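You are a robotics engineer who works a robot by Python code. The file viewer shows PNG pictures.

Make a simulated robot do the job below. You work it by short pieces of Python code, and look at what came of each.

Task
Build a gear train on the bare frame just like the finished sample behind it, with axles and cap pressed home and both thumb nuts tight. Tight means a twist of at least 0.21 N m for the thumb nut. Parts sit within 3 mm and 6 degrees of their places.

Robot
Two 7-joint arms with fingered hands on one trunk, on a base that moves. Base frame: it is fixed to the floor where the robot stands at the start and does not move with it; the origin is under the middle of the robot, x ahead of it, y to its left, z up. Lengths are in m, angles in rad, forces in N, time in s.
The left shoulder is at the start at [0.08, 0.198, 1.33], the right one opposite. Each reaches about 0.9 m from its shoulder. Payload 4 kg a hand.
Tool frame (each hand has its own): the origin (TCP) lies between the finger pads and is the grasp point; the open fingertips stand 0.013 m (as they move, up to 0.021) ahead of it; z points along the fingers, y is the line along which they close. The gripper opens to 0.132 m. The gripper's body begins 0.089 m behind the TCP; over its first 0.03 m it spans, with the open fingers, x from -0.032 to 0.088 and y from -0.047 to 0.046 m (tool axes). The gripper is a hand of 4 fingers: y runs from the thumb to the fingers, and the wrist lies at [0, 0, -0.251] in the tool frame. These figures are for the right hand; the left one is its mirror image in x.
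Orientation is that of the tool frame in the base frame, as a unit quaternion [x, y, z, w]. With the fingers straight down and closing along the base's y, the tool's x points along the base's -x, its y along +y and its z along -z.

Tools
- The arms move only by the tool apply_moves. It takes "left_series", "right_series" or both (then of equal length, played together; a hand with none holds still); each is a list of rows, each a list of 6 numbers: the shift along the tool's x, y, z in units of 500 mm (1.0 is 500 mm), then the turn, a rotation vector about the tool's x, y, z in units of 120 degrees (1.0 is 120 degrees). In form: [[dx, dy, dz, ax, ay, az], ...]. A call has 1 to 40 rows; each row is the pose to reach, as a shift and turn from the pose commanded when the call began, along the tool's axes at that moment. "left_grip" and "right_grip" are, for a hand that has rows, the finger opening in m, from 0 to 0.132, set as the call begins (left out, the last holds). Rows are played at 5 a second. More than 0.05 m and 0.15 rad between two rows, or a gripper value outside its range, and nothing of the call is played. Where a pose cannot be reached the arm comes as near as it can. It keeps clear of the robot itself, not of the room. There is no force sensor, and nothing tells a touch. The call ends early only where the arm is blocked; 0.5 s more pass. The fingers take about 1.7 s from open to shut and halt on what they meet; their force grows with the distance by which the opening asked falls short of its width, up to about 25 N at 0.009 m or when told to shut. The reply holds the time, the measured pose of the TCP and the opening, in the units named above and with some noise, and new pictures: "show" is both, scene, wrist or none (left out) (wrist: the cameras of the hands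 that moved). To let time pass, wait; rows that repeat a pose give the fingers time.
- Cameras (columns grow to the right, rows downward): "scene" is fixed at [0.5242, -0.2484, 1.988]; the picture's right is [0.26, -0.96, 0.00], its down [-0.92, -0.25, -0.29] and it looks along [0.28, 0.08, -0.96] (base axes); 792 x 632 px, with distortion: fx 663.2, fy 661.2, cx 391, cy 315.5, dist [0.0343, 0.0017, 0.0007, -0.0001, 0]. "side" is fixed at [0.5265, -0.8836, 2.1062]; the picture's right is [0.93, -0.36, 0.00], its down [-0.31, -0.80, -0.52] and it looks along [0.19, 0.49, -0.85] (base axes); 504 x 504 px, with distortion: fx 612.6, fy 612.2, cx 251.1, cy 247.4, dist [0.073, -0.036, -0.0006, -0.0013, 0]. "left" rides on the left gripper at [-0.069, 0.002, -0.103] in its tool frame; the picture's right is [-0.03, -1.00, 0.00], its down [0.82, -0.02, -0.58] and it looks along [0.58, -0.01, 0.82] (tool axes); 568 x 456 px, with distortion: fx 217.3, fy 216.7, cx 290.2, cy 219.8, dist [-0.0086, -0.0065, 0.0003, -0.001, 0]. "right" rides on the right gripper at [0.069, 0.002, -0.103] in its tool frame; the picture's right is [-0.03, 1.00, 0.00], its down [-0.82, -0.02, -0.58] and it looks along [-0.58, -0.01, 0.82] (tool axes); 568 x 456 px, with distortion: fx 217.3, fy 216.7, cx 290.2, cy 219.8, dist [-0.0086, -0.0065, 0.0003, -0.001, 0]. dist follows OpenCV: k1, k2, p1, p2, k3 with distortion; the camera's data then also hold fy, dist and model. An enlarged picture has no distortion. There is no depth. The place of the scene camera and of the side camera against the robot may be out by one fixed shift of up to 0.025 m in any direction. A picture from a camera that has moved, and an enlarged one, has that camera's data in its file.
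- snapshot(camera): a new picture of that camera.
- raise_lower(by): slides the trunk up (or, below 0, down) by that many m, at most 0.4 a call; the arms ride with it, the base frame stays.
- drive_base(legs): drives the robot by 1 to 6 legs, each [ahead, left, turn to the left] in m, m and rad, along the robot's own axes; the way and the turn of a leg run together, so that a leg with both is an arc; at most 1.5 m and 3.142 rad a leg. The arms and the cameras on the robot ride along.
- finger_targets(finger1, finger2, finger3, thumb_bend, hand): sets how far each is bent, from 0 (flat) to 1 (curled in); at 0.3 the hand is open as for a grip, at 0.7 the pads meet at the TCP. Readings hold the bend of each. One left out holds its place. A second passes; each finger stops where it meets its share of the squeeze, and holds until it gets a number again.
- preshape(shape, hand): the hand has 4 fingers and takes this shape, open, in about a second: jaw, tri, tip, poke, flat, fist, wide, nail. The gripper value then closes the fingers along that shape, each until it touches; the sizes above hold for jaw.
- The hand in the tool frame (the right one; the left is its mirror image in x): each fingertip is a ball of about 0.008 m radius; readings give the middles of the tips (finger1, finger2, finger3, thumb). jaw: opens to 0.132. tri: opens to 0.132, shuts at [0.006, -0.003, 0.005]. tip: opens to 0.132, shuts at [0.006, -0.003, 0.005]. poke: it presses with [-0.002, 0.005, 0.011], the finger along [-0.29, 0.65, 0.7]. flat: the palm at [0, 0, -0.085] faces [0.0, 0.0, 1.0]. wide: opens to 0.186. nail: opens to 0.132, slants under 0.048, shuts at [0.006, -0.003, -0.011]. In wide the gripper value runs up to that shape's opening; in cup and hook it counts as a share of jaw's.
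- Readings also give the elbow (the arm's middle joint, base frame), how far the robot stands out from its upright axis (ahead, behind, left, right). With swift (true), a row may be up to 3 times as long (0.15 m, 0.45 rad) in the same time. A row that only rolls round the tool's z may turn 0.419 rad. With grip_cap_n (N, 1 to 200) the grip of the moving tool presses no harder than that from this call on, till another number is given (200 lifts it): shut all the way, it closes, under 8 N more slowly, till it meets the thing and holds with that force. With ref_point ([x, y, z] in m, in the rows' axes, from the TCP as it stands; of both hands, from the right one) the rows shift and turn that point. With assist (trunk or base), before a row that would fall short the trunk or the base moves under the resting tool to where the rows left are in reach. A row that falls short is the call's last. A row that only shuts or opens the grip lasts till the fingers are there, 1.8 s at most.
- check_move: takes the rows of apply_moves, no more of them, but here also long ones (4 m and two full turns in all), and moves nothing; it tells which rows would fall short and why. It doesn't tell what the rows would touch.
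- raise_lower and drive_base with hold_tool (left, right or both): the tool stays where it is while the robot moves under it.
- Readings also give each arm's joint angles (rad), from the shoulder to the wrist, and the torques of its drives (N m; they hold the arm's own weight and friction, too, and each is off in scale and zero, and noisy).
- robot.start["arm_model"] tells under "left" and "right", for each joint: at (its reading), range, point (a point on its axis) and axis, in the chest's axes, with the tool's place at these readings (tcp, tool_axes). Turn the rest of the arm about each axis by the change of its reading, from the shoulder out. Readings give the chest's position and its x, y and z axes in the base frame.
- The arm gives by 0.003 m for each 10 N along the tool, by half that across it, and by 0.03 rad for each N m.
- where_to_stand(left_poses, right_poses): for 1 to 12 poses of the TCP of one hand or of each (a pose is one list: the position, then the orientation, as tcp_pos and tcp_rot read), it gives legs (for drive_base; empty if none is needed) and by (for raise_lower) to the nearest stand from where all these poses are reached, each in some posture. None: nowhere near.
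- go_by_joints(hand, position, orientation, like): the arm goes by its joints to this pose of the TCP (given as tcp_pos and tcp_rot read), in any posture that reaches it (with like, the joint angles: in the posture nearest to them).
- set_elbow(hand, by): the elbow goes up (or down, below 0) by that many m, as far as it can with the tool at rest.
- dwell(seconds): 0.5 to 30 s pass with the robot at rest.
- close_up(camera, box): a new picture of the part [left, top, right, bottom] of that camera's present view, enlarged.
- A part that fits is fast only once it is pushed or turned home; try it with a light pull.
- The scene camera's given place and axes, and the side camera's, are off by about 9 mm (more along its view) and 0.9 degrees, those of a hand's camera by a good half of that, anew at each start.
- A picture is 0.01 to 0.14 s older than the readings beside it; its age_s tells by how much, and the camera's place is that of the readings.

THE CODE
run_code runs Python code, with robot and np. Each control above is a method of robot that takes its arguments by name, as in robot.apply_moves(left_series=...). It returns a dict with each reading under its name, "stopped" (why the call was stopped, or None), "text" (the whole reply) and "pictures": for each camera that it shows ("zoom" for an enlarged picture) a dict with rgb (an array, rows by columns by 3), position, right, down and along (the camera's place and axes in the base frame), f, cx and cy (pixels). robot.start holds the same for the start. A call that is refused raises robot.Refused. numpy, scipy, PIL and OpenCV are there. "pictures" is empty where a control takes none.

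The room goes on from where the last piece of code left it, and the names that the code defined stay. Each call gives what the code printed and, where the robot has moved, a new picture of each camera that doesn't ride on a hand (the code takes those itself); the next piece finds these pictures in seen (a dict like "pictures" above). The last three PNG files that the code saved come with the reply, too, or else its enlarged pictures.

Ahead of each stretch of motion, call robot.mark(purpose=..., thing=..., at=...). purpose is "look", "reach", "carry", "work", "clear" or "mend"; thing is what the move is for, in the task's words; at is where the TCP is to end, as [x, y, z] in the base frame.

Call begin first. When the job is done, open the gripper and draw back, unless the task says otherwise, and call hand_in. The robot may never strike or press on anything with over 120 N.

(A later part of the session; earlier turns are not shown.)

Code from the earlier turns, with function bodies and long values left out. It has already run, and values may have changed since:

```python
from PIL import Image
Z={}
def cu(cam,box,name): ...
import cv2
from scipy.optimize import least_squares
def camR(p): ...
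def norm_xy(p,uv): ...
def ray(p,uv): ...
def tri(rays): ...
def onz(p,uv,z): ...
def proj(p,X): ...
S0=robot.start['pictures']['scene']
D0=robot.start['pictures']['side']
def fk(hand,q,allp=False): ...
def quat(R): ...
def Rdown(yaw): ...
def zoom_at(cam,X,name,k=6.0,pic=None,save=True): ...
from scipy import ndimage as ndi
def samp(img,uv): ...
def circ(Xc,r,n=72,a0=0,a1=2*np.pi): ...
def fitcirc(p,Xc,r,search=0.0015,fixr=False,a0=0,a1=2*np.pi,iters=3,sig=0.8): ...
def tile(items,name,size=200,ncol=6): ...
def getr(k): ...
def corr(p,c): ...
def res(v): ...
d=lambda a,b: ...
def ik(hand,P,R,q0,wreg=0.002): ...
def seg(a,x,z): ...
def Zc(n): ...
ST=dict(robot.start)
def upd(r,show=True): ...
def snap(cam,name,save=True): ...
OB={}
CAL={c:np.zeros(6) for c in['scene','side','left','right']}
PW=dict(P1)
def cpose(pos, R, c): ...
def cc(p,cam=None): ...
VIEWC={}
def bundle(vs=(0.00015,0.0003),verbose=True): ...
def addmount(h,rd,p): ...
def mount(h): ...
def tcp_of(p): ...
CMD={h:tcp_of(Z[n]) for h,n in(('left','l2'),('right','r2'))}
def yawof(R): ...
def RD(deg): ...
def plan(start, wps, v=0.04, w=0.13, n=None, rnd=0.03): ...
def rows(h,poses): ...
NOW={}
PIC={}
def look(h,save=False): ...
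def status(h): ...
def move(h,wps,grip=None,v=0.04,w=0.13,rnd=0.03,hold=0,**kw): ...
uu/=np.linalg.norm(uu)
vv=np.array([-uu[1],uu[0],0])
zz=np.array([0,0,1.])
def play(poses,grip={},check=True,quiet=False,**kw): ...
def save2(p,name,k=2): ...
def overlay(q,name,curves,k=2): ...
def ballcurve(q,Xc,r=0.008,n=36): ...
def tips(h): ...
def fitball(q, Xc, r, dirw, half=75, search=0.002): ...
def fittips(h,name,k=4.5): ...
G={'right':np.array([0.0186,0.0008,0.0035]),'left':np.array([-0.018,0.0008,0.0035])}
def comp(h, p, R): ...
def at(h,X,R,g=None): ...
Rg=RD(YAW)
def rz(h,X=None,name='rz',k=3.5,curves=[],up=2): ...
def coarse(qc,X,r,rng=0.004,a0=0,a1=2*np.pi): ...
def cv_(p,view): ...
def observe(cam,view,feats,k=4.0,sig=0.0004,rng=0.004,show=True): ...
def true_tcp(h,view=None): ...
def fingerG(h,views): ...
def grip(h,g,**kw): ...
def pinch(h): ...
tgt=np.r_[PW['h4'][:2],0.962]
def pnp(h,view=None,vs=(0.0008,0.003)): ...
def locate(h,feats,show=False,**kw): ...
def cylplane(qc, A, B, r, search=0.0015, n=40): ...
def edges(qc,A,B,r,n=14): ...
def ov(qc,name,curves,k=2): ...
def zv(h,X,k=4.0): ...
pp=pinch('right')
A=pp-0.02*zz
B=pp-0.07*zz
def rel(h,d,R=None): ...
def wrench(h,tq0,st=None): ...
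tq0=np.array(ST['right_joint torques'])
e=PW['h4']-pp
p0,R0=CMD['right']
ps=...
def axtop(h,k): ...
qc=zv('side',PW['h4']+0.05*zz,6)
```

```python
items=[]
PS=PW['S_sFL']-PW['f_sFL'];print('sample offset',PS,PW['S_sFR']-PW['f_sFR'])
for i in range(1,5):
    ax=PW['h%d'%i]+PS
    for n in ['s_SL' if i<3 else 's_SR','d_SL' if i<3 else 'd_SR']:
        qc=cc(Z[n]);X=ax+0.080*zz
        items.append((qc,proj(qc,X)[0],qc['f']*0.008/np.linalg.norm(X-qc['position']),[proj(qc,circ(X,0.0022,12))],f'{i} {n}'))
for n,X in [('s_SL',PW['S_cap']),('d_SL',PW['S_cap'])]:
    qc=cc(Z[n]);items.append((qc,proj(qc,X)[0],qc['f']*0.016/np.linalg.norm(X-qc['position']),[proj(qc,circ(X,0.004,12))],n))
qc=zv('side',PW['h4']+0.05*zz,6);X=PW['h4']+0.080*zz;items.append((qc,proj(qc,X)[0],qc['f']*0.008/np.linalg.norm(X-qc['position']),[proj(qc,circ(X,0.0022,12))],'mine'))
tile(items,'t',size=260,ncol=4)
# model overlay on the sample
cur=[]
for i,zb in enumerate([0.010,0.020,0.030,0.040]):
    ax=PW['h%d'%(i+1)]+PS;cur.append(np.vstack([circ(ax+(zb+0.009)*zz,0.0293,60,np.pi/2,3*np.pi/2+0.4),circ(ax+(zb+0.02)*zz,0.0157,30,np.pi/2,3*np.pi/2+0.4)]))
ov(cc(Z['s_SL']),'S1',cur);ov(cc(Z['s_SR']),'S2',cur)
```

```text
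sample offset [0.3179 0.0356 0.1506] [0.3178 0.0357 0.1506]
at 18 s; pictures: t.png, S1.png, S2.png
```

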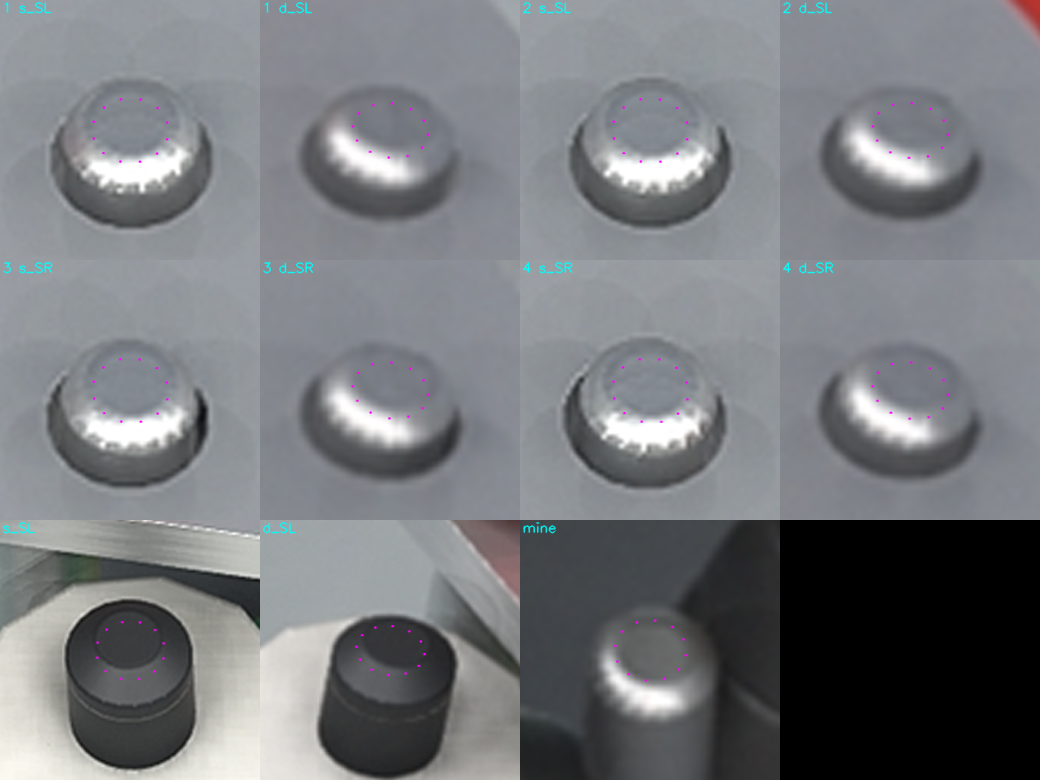

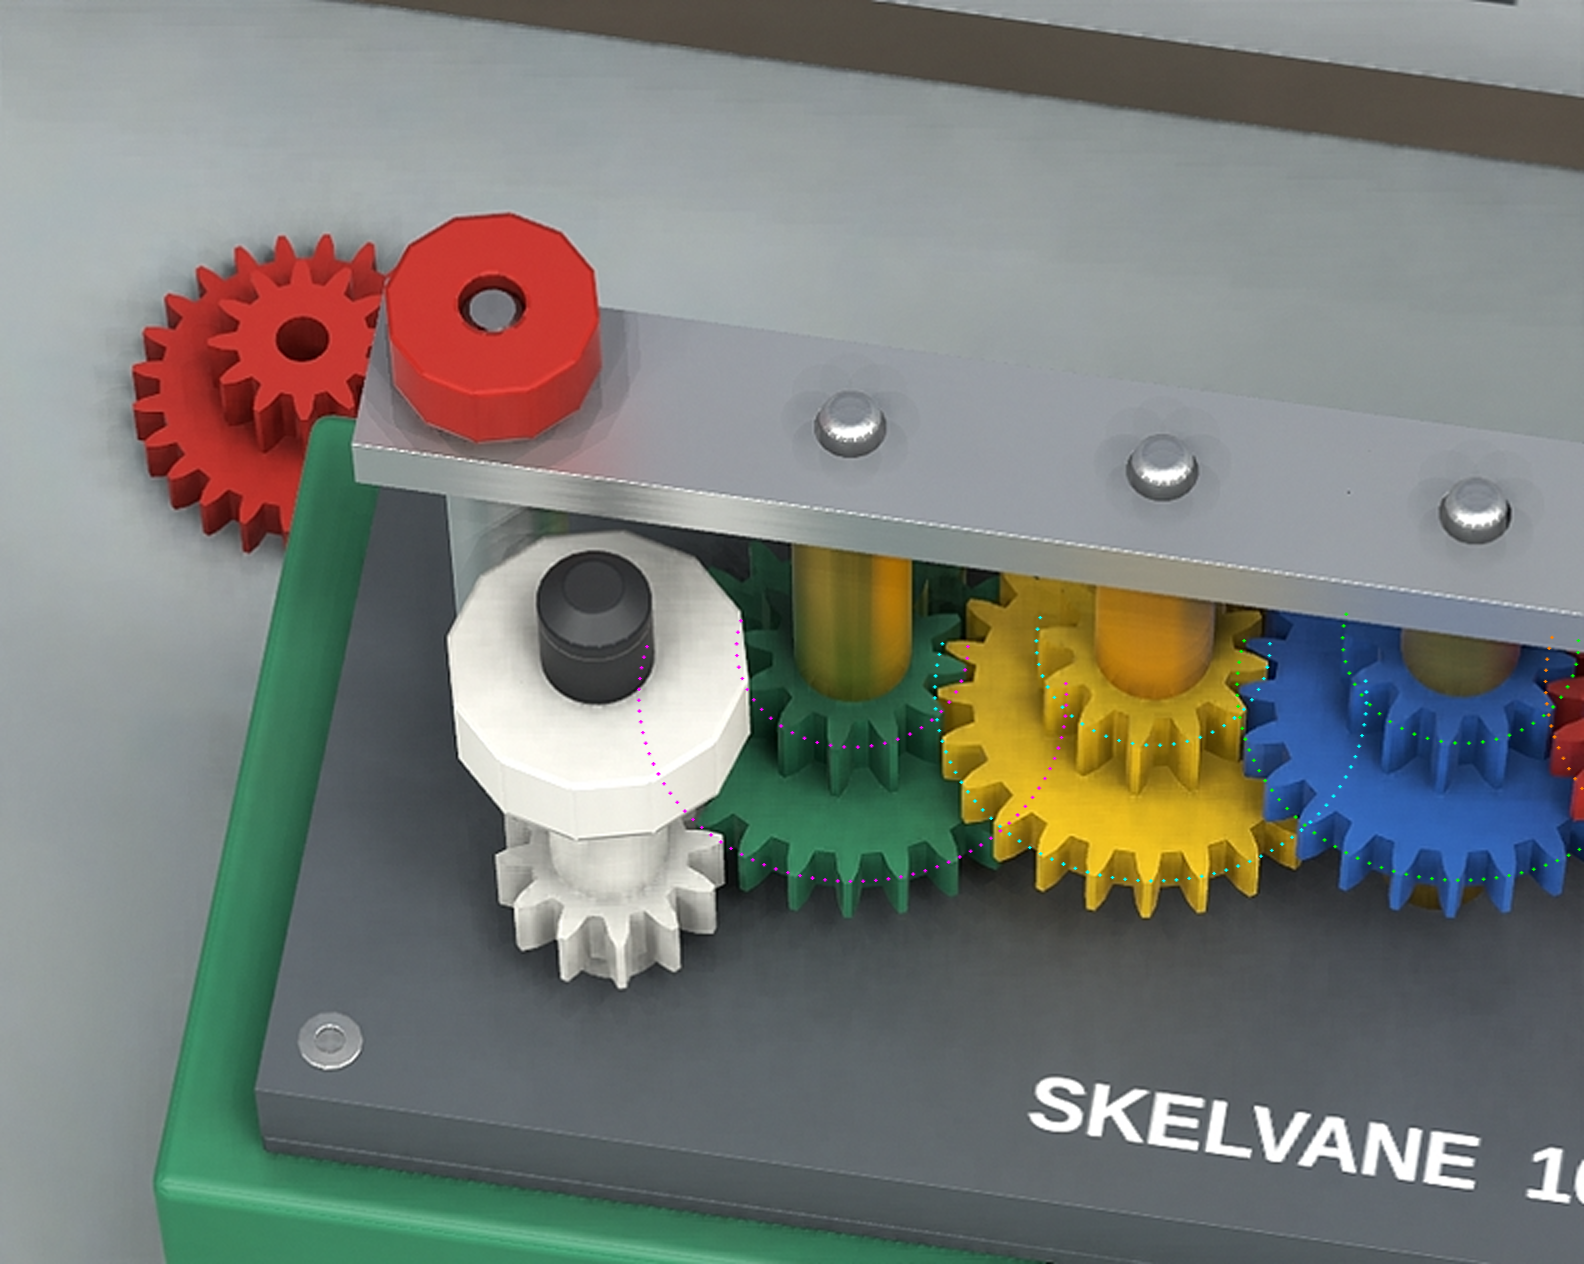

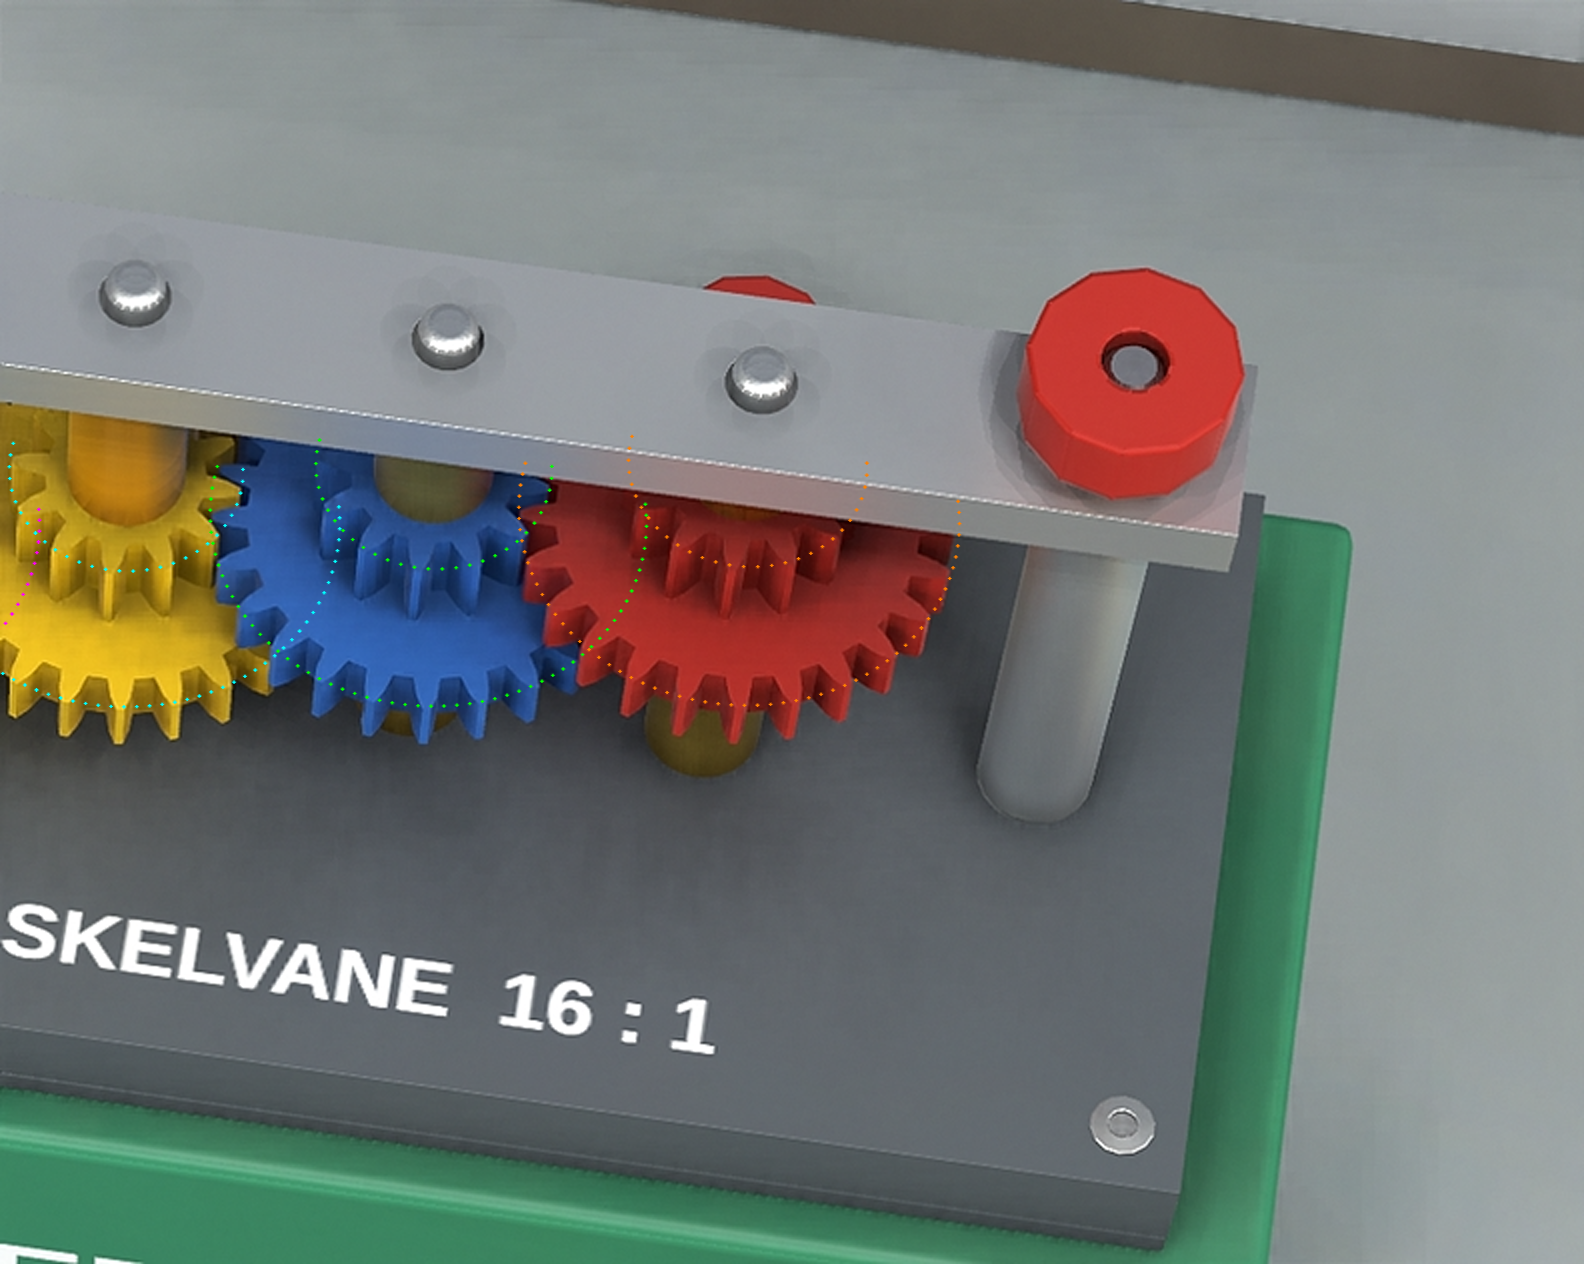

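```python
p0,R0=CMD['right']
play({'right':[(p0-0.002*zz,R0),(p0-0.004*zz,R0)]});print('F',wrench('right',tq0))
locate('right',['h4','f_sBR','f_sFR','f_sBL','white']);axtop('right','h4')
p0,R0=CMD['right']
play({'right':[(p0+0.004*zz,R0),(p0+0.009*zz,R0)]});print('F',wrench('right',tq0))
locate('right',['h4','f_sBR','f_sFR','f_sBL','white']);axtop('right','h4')
```

```text
right r10 tcp [ 0.8336 -0.2116  0.9323] yaw 276.24 err mm [0.4 2.4 6.1] mrad [-2.5 -5.7  1. ] grip 0.0018 q [-0.347, -0.777, 1.11, 1.436, 2.361, 2.203, -0.541] tq [-0.02, -1.05, 4.02, 2.5, -0.63, -0.21, 0.0]
F [ -0.7437  -2.1004 -13.4689]
{'h4': (-0.9, -1.4), 'f_sBR': (-1.0, -1.2), 'f_sFR': (-0.8, -1.1), 'f_sBL': (-0.6, -1.5), 'white': (-0.4, -1.5)}
pnp r10 5 [-0.96  1.31  0.41  1.01  0.64 -1.32] res 0.7
true [ 0.8344 -0.2104  0.9326] yaw 276.32 tilt [ 6.2 -1.8]
top above plate mm [-0.2 -0.  79.4] pinch [ 0.7  1.5 62.2]
right r11 tcp [ 0.8347 -0.2102  0.9348] yaw 276.30 err mm [ 1.5  3.9 -0.5] mrad [1.2 1.3 2.1] grip 0.002 q [-0.347, -0.782, 1.121, 1.436, 2.354, 2.218, -0.55] tq [0.87, 2.61, 9.29, 6.86, -0.81, -0.4, 0.0]
F [-0.8133 -4.3222  0.9036]
{'h4': (0.2, 0.5), 'f_sBR': (0.3, 0.4), 'f_sFR': (0.1, 0.5), 'f_sBL': (0.6, 1.8), 'white': (0.8, 3.8)}
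pnp r11 5 [ 0.12 -0.07  0.22  2.88  1.26 -0.48] res 0.7
true [ 0.8344 -0.2104  0.9343] yaw 276.36 tilt [-1.7 -0. ]
top above plate mm [ 0.   0.  79.8] pinch [ 0.7  1.4 63.9]
at 20 s; pictures: scene, side, z_right.png
```

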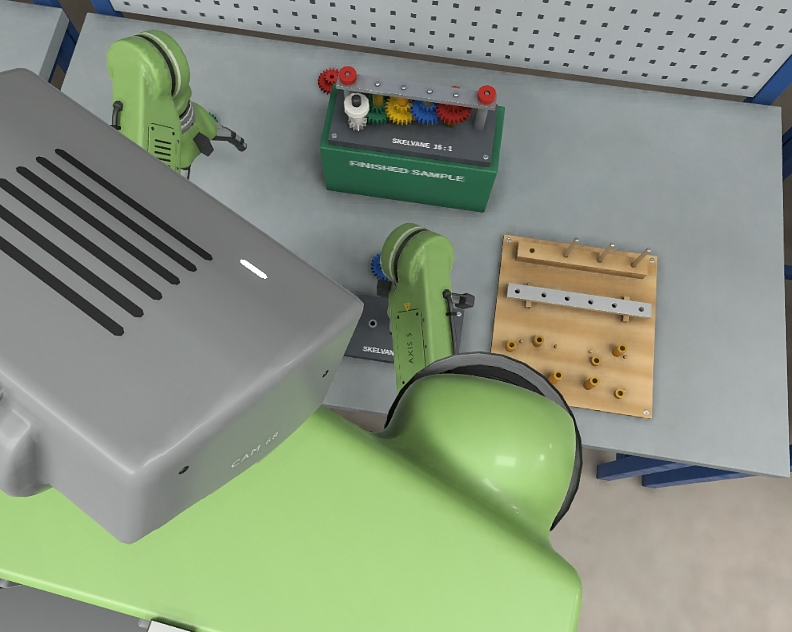

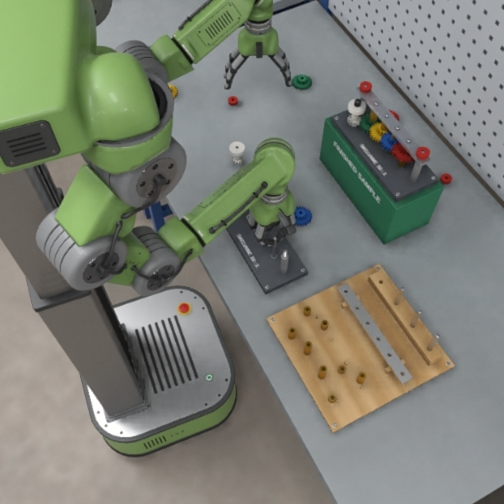

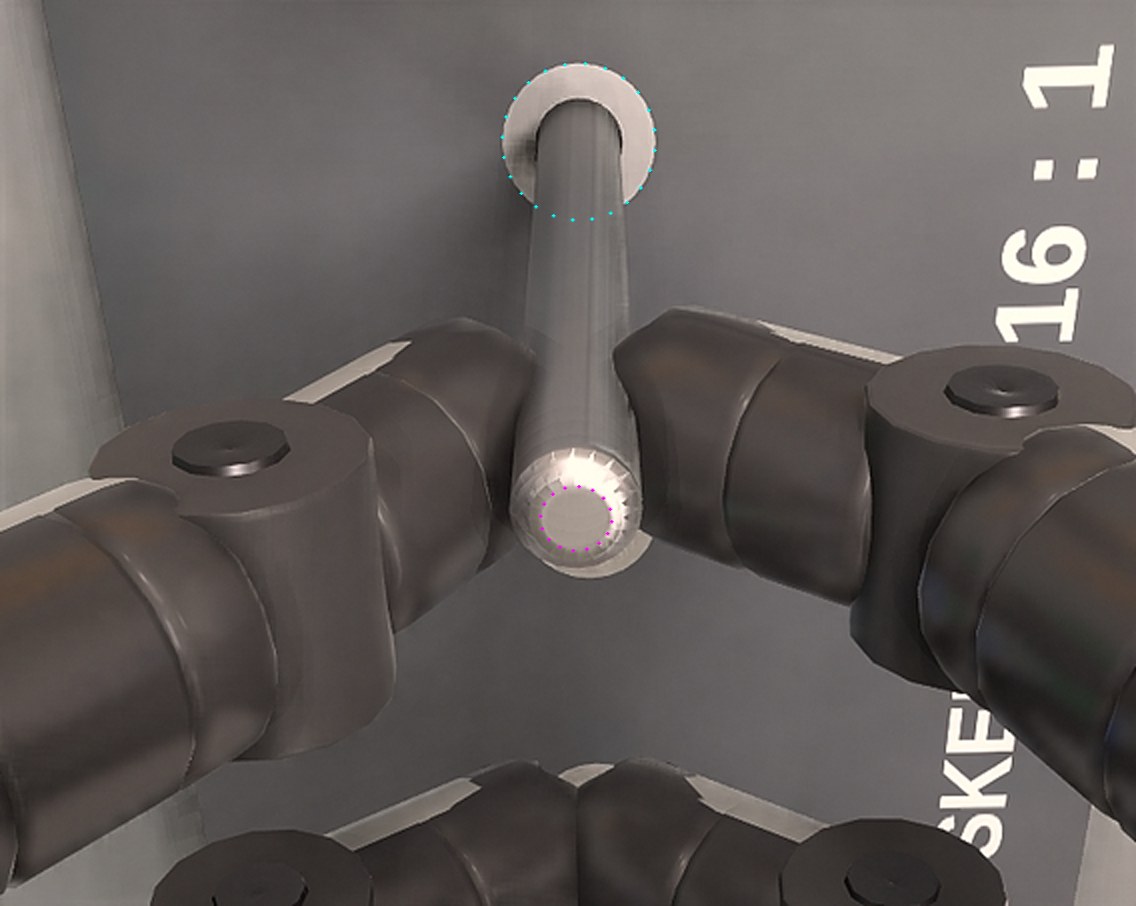

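```python
p0,R0=CMD['right']
play({'right':[(p0+0.003*zz+[0,0.001,0],R0)]});print('F',wrench('right',tq0))
locate('right',['h4','f_sBR','f_sFR','f_sBL','white']);axtop('right','h4')
```

```text
right r12 tcp [ 0.8331 -0.2109  0.9345] yaw 276.42 err mm [-0.1  2.2 -3.7] mrad [4.5 2.2 4.2] grip 0.0014 q [-0.347, -0.787, 1.124, 1.442, 2.358, 2.222, -0.552] tq [0.25, 2.86, 11.17, 8.62, -0.49, 0.09, 0.1]
F [-4.8319 -4.2518  9.0266]
{'h4': (-1.0, -0.5), 'f_sBR': (-1.2, -0.2), 'f_sFR': (-0.8, -0.2), 'f_sBL': (-1.1, -0.4), 'white': (-1.2, 0.0)}
pnp r12 5 [-1.02  0.85 -0.22  2.31 -0.3   0.45] res 0.7
true [ 0.8341 -0.2105  0.935 ] yaw 276.39 tilt [-1.9  3.9]
top above plate mm [-0.2 -0.  79.9] pinch [ 0.5  1.4 64.5]
at 20 s; pictures: scene, side, z_right.png
```

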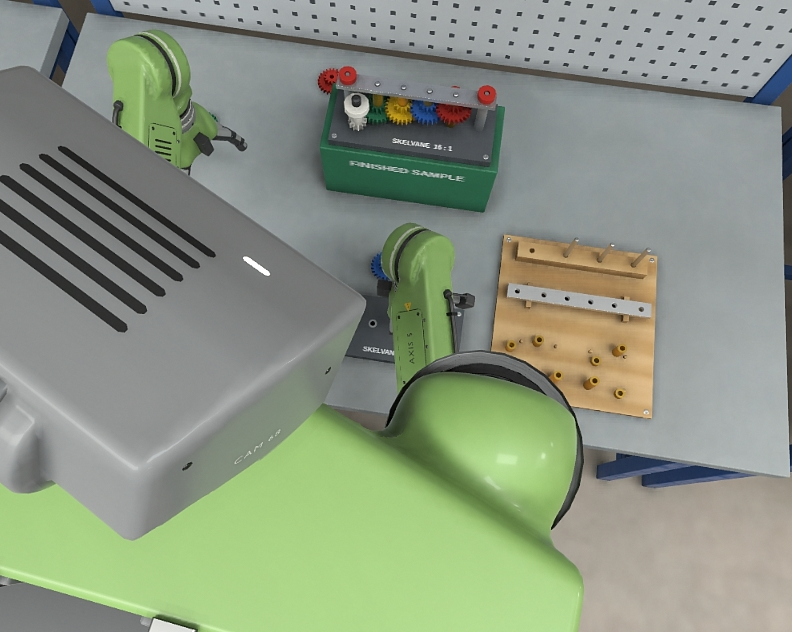

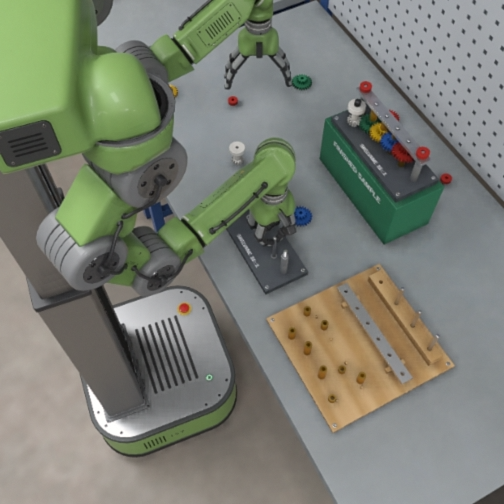

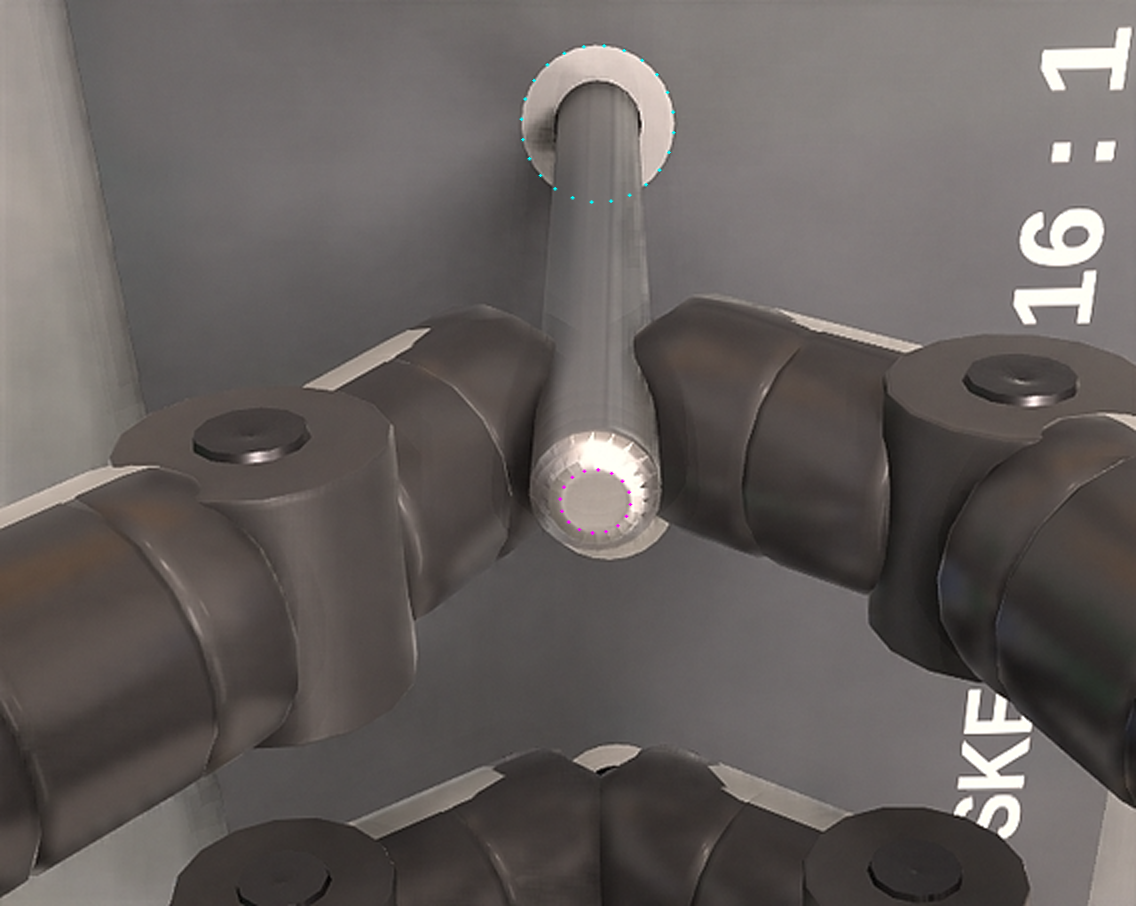

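```python
OFF={'right':(np.array([0.0005,0.002,0.001]),np.eye(3)),'left':(np.array([-0.0005,0.0018,0.0004]),np.eye(3))}
def keepoff(h):OFF[h]=(NOW[h][0]-CMD[h][0],NOW[h][1]@CMD[h][1].T)
def at(h,X,R,g=None):
    return np.array(X)-R@(G[h] if g is None else g)-OFF[h][0],OFF[h][1].T@R
def go(h,wps,grip=None,wait=0,v=0.04,w=0.13,rnd=0.04,hold=0,**kw):
    ps=[CMD[h]]*wait+plan(CMD[h],wps,v,w,rnd=rnd);return play({h:ps+[ps[-1]]*hold},{} if grip is None else {h:grip},**kw)
def xyz(k,z):return np.r_[(PW[k] if isinstance(k,str) else k)[:2],z]
BOARD=['b_sFL','b_sFR','b_sBL','b_sBR','br1','br2','br3','br4','br5','br6'];SLV=['sA','sB','sC','sD','sE','sF','sG','sH']
FRAME=['f_sBR','f_sFR','f_sBL','f_sFL']
robot.mark(purpose='reach',thing='spacer sleeve',at=list(at('right',xyz('sE',0.89),Rg)[0]))
go('right',[at('right',xyz('h4',0.985),Rg),at('right',xyz(PW['sE']-0.06*uu,0.975),Rg),at('right',xyz('sE',0.93),Rg)],grip=0.034,wait=1)
locate('right',BOARD+SLV+FRAME,show=True);keepoff('right');print(OFF['right'][0],pinch('right')-PW['sE'])
save2(PIC['right'],'R')
```

```text
STOPPED: stopped in row 8 (right hand): the arm was blocked (arm near the robot's body); the commanded pose is now the measured one
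right r13 tcp [ 0.825  -0.3085  0.982 ] yaw 276.27 err mm [  8.2 207.8  50.8] mrad [11.7  1.8 -0.1] grip 0.0352 q [0.016, -0.937, 1.286, 1.609, 2.119, 2.566, -1.157] tq [-0.38, 2.41, 9.01, 6.33, -0.09, -0.13, 0.06]
time: 25.4
left_tcp_pos: [0.9505, 0.1621, 1.0292]
left_tcp_rot: [-0.587, 0.81, -0.002, 0.0]
left_grip_width: 0.1318
left_shape: jaw
left_bend: [0.3, 0.3, 0.3, 0.3]
left_fingertips: [[-0.0187, 0.0747, 0.0046], [0.0182, 0.0745, 0.005], [0.0174, -0.0737, 0.0047], [-0.0176, -0.0741, 0.0045]]
left_joint angles: [0.192, -0.442, 1.47, 0.97, 2.035, 2.655, -1.616]
left_joint torques: [-0.92, 6.91, 11.51, 4.84, 0.02, -0.04, 0.05]
left_elbow: [0.6599, 0.1064, 1.19]
right_tcp_pos: [0.825, -0.3082, 0.9824]
right_tcp_rot: [0.745, -0.667, -0.004, -0.004]
right_grip_width: 0.0352
right_shape: tip
right_bend: [0.6, 0.6, 0.6, 0.59]
right_fingertips: [[0.0187, 0.0247, 0.0046], [-0.0171, 0.0249, 0.0049], [-0.0179, -0.0258, 0.0048], [0.0182, -0.0246, 0.0052]]
right_joint angles: [0.016, -0.937, 1.286, 1.609, 2.119, 2.566, -1.157]
right_joint torques: [-0.38, 2.41, 9.01, 6.33, -0.09, -0.13, 0.06]
right_elbow: [0.5271, -0.3058, 1.1507]
right joints allow a turn about the tool's z of: [4.363, -1.92]
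trunk travel left (down, up): [-0.806, 0.034]
robot x, y, heading: [0.4943, -0.1115, -0.003]
stands out: [0.545, 0.275, 0.365, 0.295]
chest position: [0.4932, -0.1089, 1.3963]
chest axes: [[1.0, 0.0004, -0.0013], [-0.0004, 1.0, -0.0004], [0.0013, 0.0004, 1.0]]
stopped in row 8 (right hand): the arm was blocked (arm near the robot's body); the commanded pose is now the measured one
{'b_sFL': (-0.5, -1.4), 'b_sBL': (-1.0, -1.8), 'br1': (-0.4, -1.5), 'sA': (-0.4, -1.5), 'f_sBR': (-0.3, -1.6), 'f_sFR': (-0.3, -1.5), 'f_sBL': (-0.1, -1.3)}
pnp r13 7 [ 0.13  1.24  0.93  0.52 -1.86 -2.39] res 2.0
true [ 0.825 -0.307  0.982] yaw 276.32 tilt [ 1.2 11.4]
[0.0082 0.2093 0.0508] [0.0077 0.2073 0.0796]
at 25 s; pictures: scene, side, fit_r13.png, R.png
```

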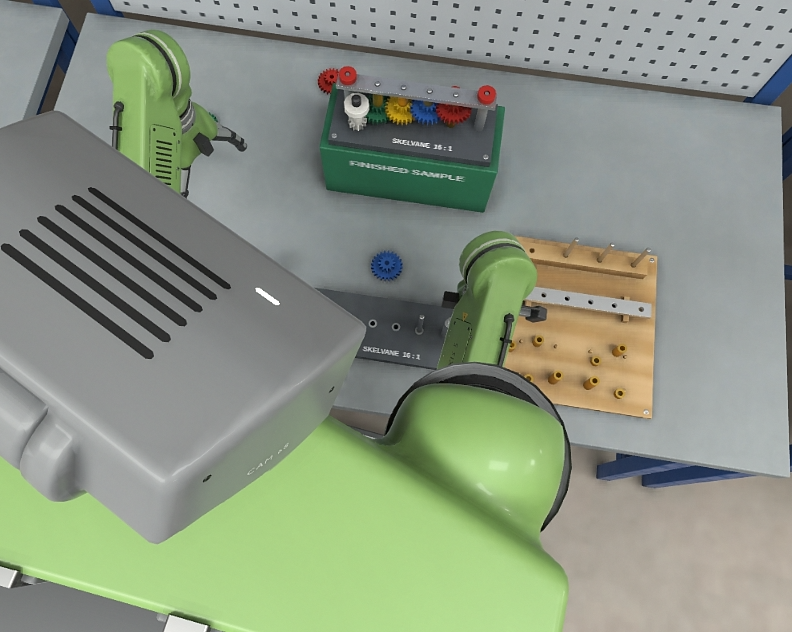

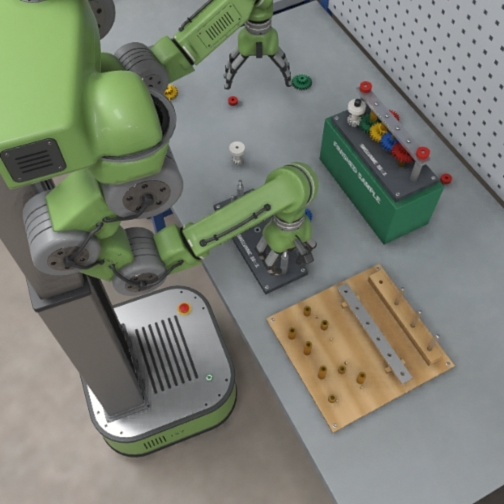

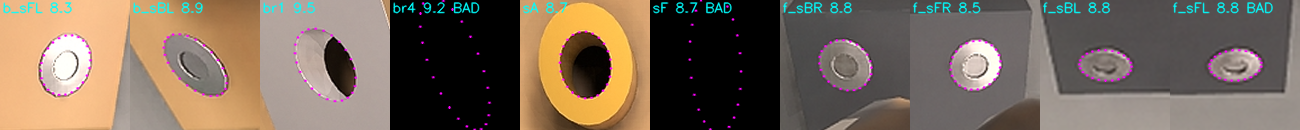

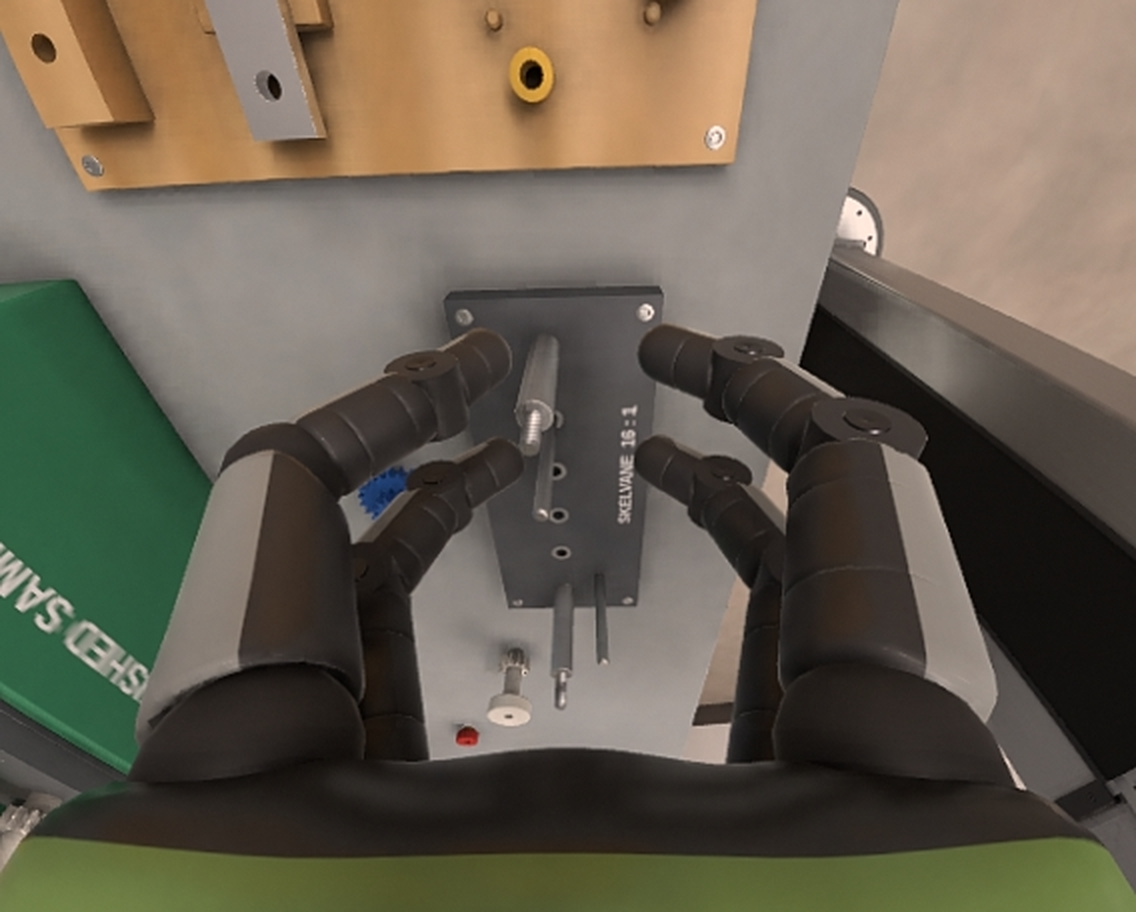

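```python
def resync(h):
    look(h);CMD[h]=NOW[h];OFF[h]=(np.zeros(3),np.eye(3))
def play(poses,grip={},check=True,quiet=False,**kw):
    n=max(len(x) for x in poses.values());args={h+'_series':[[float(t) for t in r] for r in rows(h,x+[x[-1]]*(n-len(x)))] for h,x in poses.items()}
    if check and n>3:
        t=robot.check_move(**args)['text']
        if 'every row is in reach' not in t:print('CHECK:',t);raise RuntimeError('check')
    r=upd(robot.apply_moves(**args,**{h+'_grip':g for h,g in grip.items()},**kw))
    for h in poses:
        CMD[h]=poses[h][-1];look(h)
        if not quiet:status(h)
    if r.get('stopped'):
        for h in poses:CMD[h]=NOW[h]
        print(r['text']);raise RuntimeError('stopped')
    return r
robot.mark(purpose='mend',thing='spacer sleeve',at=[0.825,-0.308,0.982])
r=upd(robot.drive_base(legs=[[-0.09,-0.08,0.0]],hold_tool='both'));print(r['text'])
```

```text
time: 28.8
left_tcp_pos: [0.9494, 0.1616, 1.0294]
left_tcp_rot: [-0.587, 0.809, -0.001, 0.0]
left_grip_width: 0.1318
left_shape: jaw
left_bend: [0.3, 0.3, 0.3, 0.3]
left_fingertips: [[-0.0187, 0.0747, 0.0046], [0.0182, 0.0745, 0.005], [0.0174, -0.0737, 0.0047], [-0.0176, -0.0741, 0.0045]]
left_joint angles: [0.319, 0.122, 1.121, 0.686, 2.166, 2.494, -1.613]
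left_joint torques: [-0.85, 11.65, 11.99, 5.17, 0.06, -0.07, 0.05]
left_elbow: [0.6616, 0.0675, 1.2112]
right_tcp_pos: [0.8239, -0.3066, 0.983]
right_tcp_rot: [0.745, -0.667, -0.003, -0.004]
right_grip_width: 0.0352
right_shape: tip
right_bend: [0.6, 0.6, 0.6, 0.59]
right_fingertips: [[0.0187, 0.0247, 0.0046], [-0.0171, 0.0249, 0.0049], [-0.0179, -0.0258, 0.0048], [0.0182, -0.0246, 0.0052]]
right_joint angles: [-0.22, -0.506, 1.215, 1.274, 2.082, 2.609, -0.955]
right_joint torques: [0.01, 6.37, 10.82, 6.41, 0.03, -0.07, -0.03]
right_elbow: [0.5328, -0.3753, 1.1447]
trunk travel left (down, up): [-0.806, 0.034]
robot x, y, heading: [0.3983, -0.1875, 0.003]
stands out: [0.635, 0.275, 0.445, 0.279]
chest position: [0.4036, -0.1876, 1.396]
chest axes: [[1.0, -0.001, -0.0019], [0.001, 1.0, -0.0006], [0.0019, 0.0006, 1.0]]
at 29 s; pictures: scene, side
```

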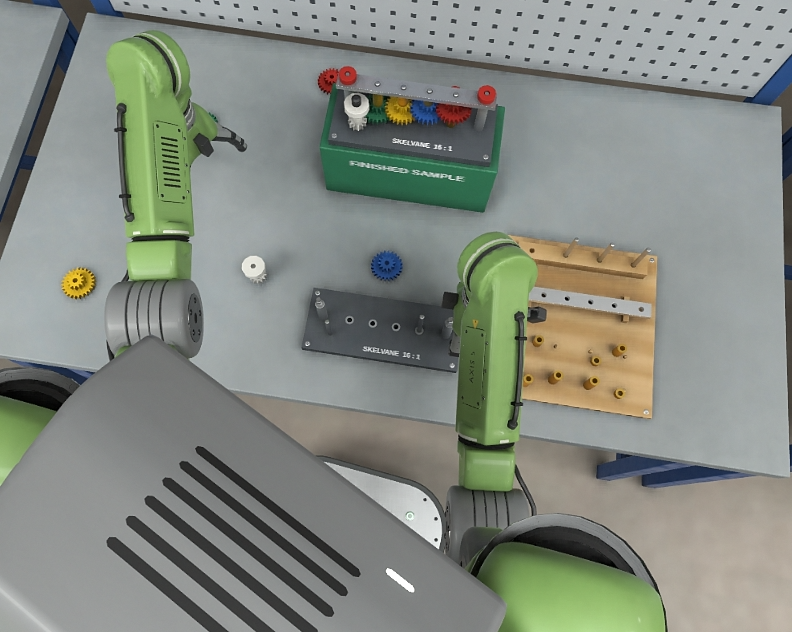

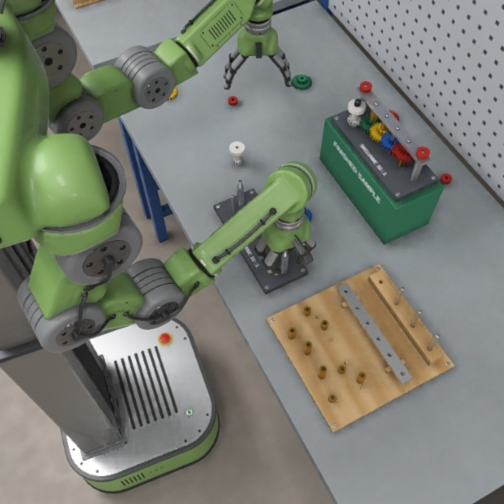

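```python
def resync(h,feats):
    look(h);locate(h,feats);CMD[h]=NOW[h];OFF[h]=(np.zeros(3),np.eye(3))
resync('right',['b_sFL','b_sBL','br1','sA']+FRAME);resync('left',['nut1','white','f_sBL','f_sFL','f_sBR','h1','h2','h3','blue'])
robot.mark(purpose='reach',thing='spacer sleeve',at=list(at('right',xyz('sE',0.89),Rg)[0]))
go('right',[at('right',xyz(PW['sE']-0.06*uu,0.965),Rg),at('right',xyz('sE',0.93),Rg)])
locate('right',BOARD+SLV+FRAME,show=True);keepoff('right');print(OFF['right'][0],pinch('right')-PW['sE'])
save2(PIC['right'],'R')
```

```text
{'b_sFL': (-0.3, -0.3), 'b_sBL': (-0.4, -0.9), 'br1': (-0.2, -0.6), 'sA': (-0.4, -0.5), 'f_sBR': (-0.1, -0.6), 'f_sFR': (-0.1, -0.5), 'f_sBL': (0.3, -0.6), 'f_sFL': (0.3, -0.6)}
pnp r14 8 [-0.16  0.2   0.24 -0.68  0.44 -1.79] res 1.6
true [ 0.824  -0.3067  0.9823] yaw 276.25 tilt [ 1.6 11.1]
{'nut1': (-0.4, -0.1), 'white': (-0.5, -0.2), 'f_sBL': (-0.5, -0.4), 'f_sFL': (-0.7, -0.5), 'h1': (-0.6, -0.6), 'h2': (-0.6, -0.7), 'blue': (-0.4, -0.5)}
pnp l15 7 [ 0.17 -0.03  0.09  0.76  0.48  0.3 ] res 0.3
true [0.9493 0.1616 1.03  ] yaw 251.83 tilt [ 2.8 -2.8]
right r16 tcp [ 0.8175 -0.5169  0.9321] yaw 276.19 err mm [ 0.2 -2.6 -0.1] mrad [ 5.4  3.5 -1.5] grip 0.0352 q [0.372, -0.456, 1.112, 1.194, 2.267, 2.356, -1.36] tq [-0.44, 7.22, 10.78, 6.29, 0.04, -0.11, 0.03]
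{'b_sFL': (-0.2, -0.8), 'br3': (-1.0, -0.6), 'br4': (-1.1, -0.5), 'br5': (-1.3, -0.6), 'br6': (-1.4, -0.3), 'sA': (-0.5, -0.8), 'sC': (-0.5, -0.6), 'sD': (-0.6, -0.6), 'sE': (-0.7, -0.5), 'sF': (-0.9, -0.5), 'sG': (-1.0, -0.3), 'sH': (-0.8, -0.2), 'f_sBR': (-0.4, -1.0), 'f_sFR': (-0.4, -0.8)}
pnp r16 14 [-0.88  0.64 -0.39  1.13  1.29 -0.83] res 1.5
true [ 0.8182 -0.5167  0.9327] yaw 276.27 tilt [-3.9  4.2]
[ 0.0009 -0.0024  0.0005] [ 0.0009 -0.0024  0.0304]
at 31 s; pictures: scene, side, fit_r16.png, R.png
```

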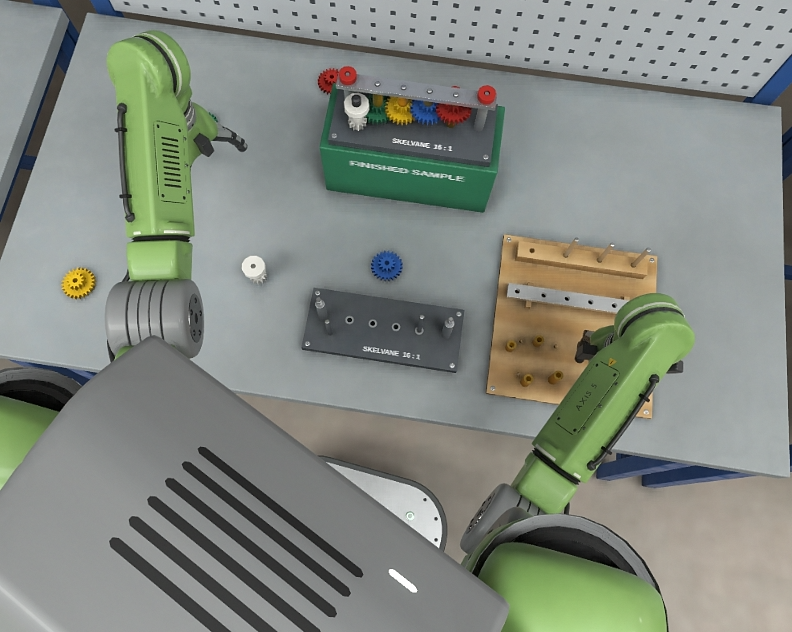

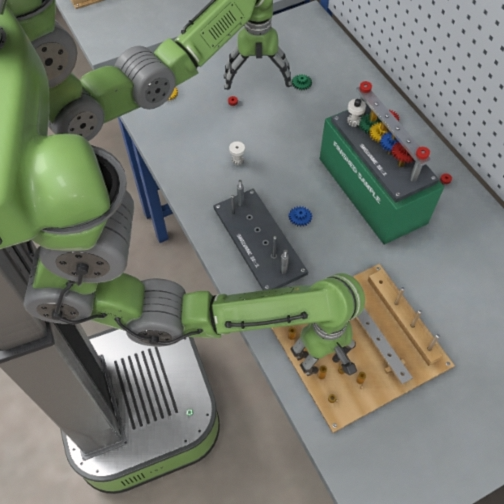

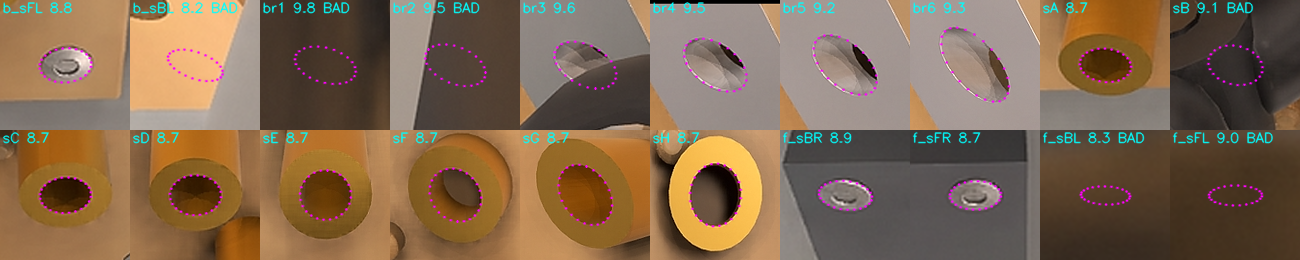

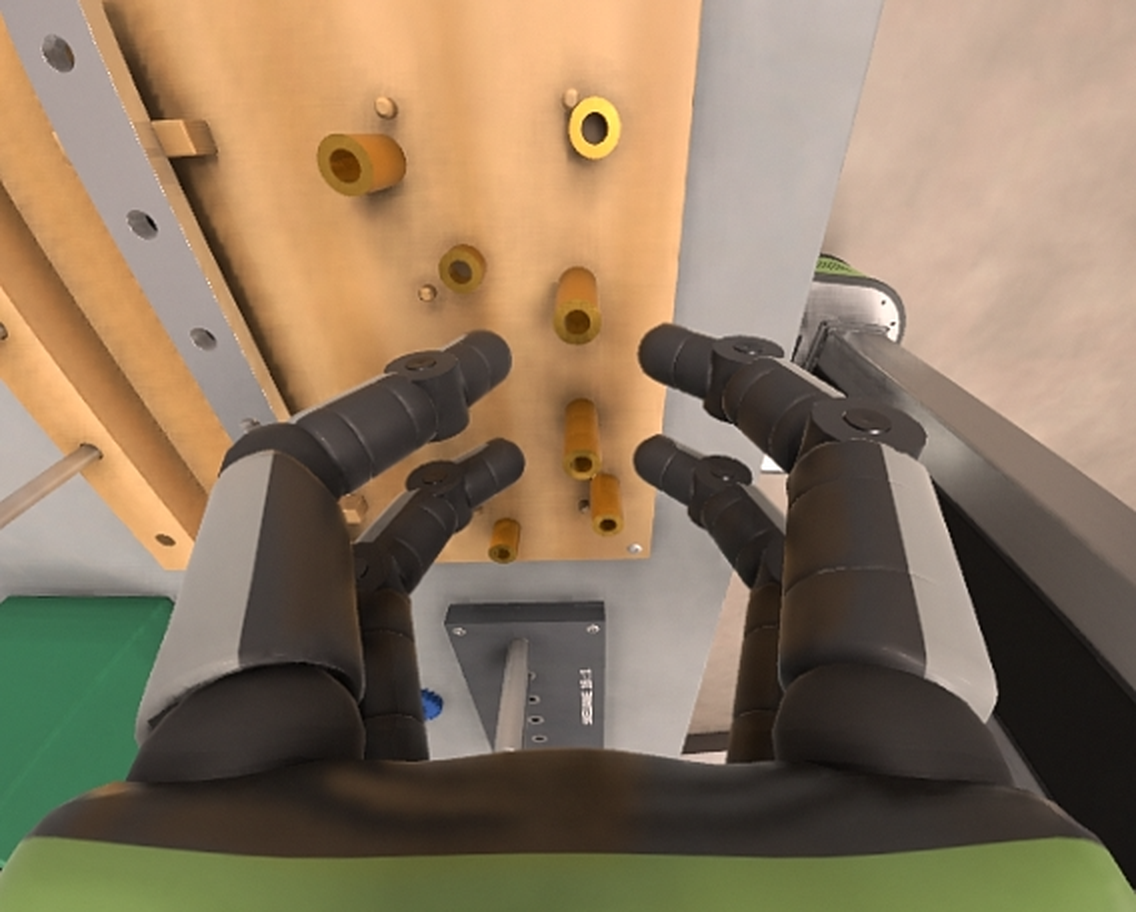

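```python
def pick(h,X,R,feats,tol=0.0009,g=0.0,**kw):
    pn=pinch(h);go(h,[at(h,np.r_[X[:2],min(pn[2],X[2]+0.015)],R),at(h,X,R)],v=0.02,rnd=0.01)
    locate(h,feats);keepoff(h);e=NOW[h][1].T@(X-pinch(h));print('miss in tool mm',(e*1000).round(2))
    if abs(e[0])>tol or abs(e[1])>2*tol or abs(e[2])>0.0015:
        go(h,[at(h,X,R)]);locate(h,feats);keepoff(h);print('miss in tool mm',(NOW[h][1].T@(X-pinch(h))*1000).round(2))
    grip(h,g,**kw);print(ST[h+'_fingertips'])
pick('right',PW['sE']-0.010*zz,Rg,['b_sFL','sA','sC','sD','sE','sF','sG','sH','f_sBR','f_sFR'])
q=rz('right')
```

```text
right r17 tcp [ 0.8169 -0.5143  0.8924] yaw 276.22 err mm [ 0.5 -2.4  0.7] mrad [ 1.4  6.8 -1.1] grip 0.0352 q [0.358, -0.422, 0.977, 1.213, 2.358, 2.204, -1.246] tq [-0.37, 5.89, 10.91, 6.76, -0.03, -0.19, 0.01]
{'b_sFL': (-0.0, 0.3), 'sA': (0.6, 0.7), 'sC': (0.1, 0.3), 'sD': (0.3, -0.3), 'sE': (0.4, -1.1), 'sF': (0.6, -1.1), 'sG': (0.9, -1.3), 'sH': (0.4, -1.4), 'f_sBR': (1.0, 2.0), 'f_sFR': (-0.1, 1.9)}
pnp r17 10 [ 0.29  1.01  1.6   2.69 -0.22  0.21] res 1.5
true [ 0.8165 -0.5129  0.8915] yaw 276.20 tilt [-2.6 -5.5]
miss in tool mm [ 1.5  -0.62 -0.6 ]
right r18 tcp [ 0.8154 -0.5152  0.8916] yaw 276.16 err mm [-1.7 -1.8 -0.8] mrad [-4.   1.3 -3.4] grip 0.0352 q [0.365, -0.424, 0.976, 1.218, 2.367, 2.199, -1.25] tq [-0.39, 7.02, 10.73, 6.47, -0.18, 0.04, 0.01]
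{'b_sFL': (-1.4, -2.2), 'sA': (-1.9, -2.2), 'sC': (-1.6, -1.9), 'sD': (-1.7, -1.9), 'sE': (-1.8, -1.5), 'sF': (-2.1, -1.5), 'sG': (-2.4, -1.2), 'sH': (-1.9, -1.1), 'f_sBR': (-1.9, -2.7), 'f_sFR': (-1.6, -2.3)}
pnp r18 10 [-1.89  1.25 -0.    0.41 -0.16 -1.17] res 1.5
true [ 0.8172 -0.514   0.8923] yaw 276.21 tilt [ 6.1 -3.1]
miss in tool mm [ 0.24 -0.05  0.23]
right r19 tcp [ 0.8154 -0.5151  0.8917] yaw 276.14 err mm [-1.8 -1.8 -0.7] mrad [-4.4  1.4 -3.8] grip 0.0102 q [0.365, -0.424, 0.976, 1.218, 2.365, 2.199, -1.25] tq [-0.53, 7.0, 10.68, 6.38, -0.02, -0.1, 0.03]
[[0.0182, 0.0136, 0.0047], [-0.0183, 0.0075, 0.0064], [-0.0175, -0.0061, 0.0062], [0.0173, -0.0169, 0.0055]]
at 34 s; pictures: scene, side, rz.png
```

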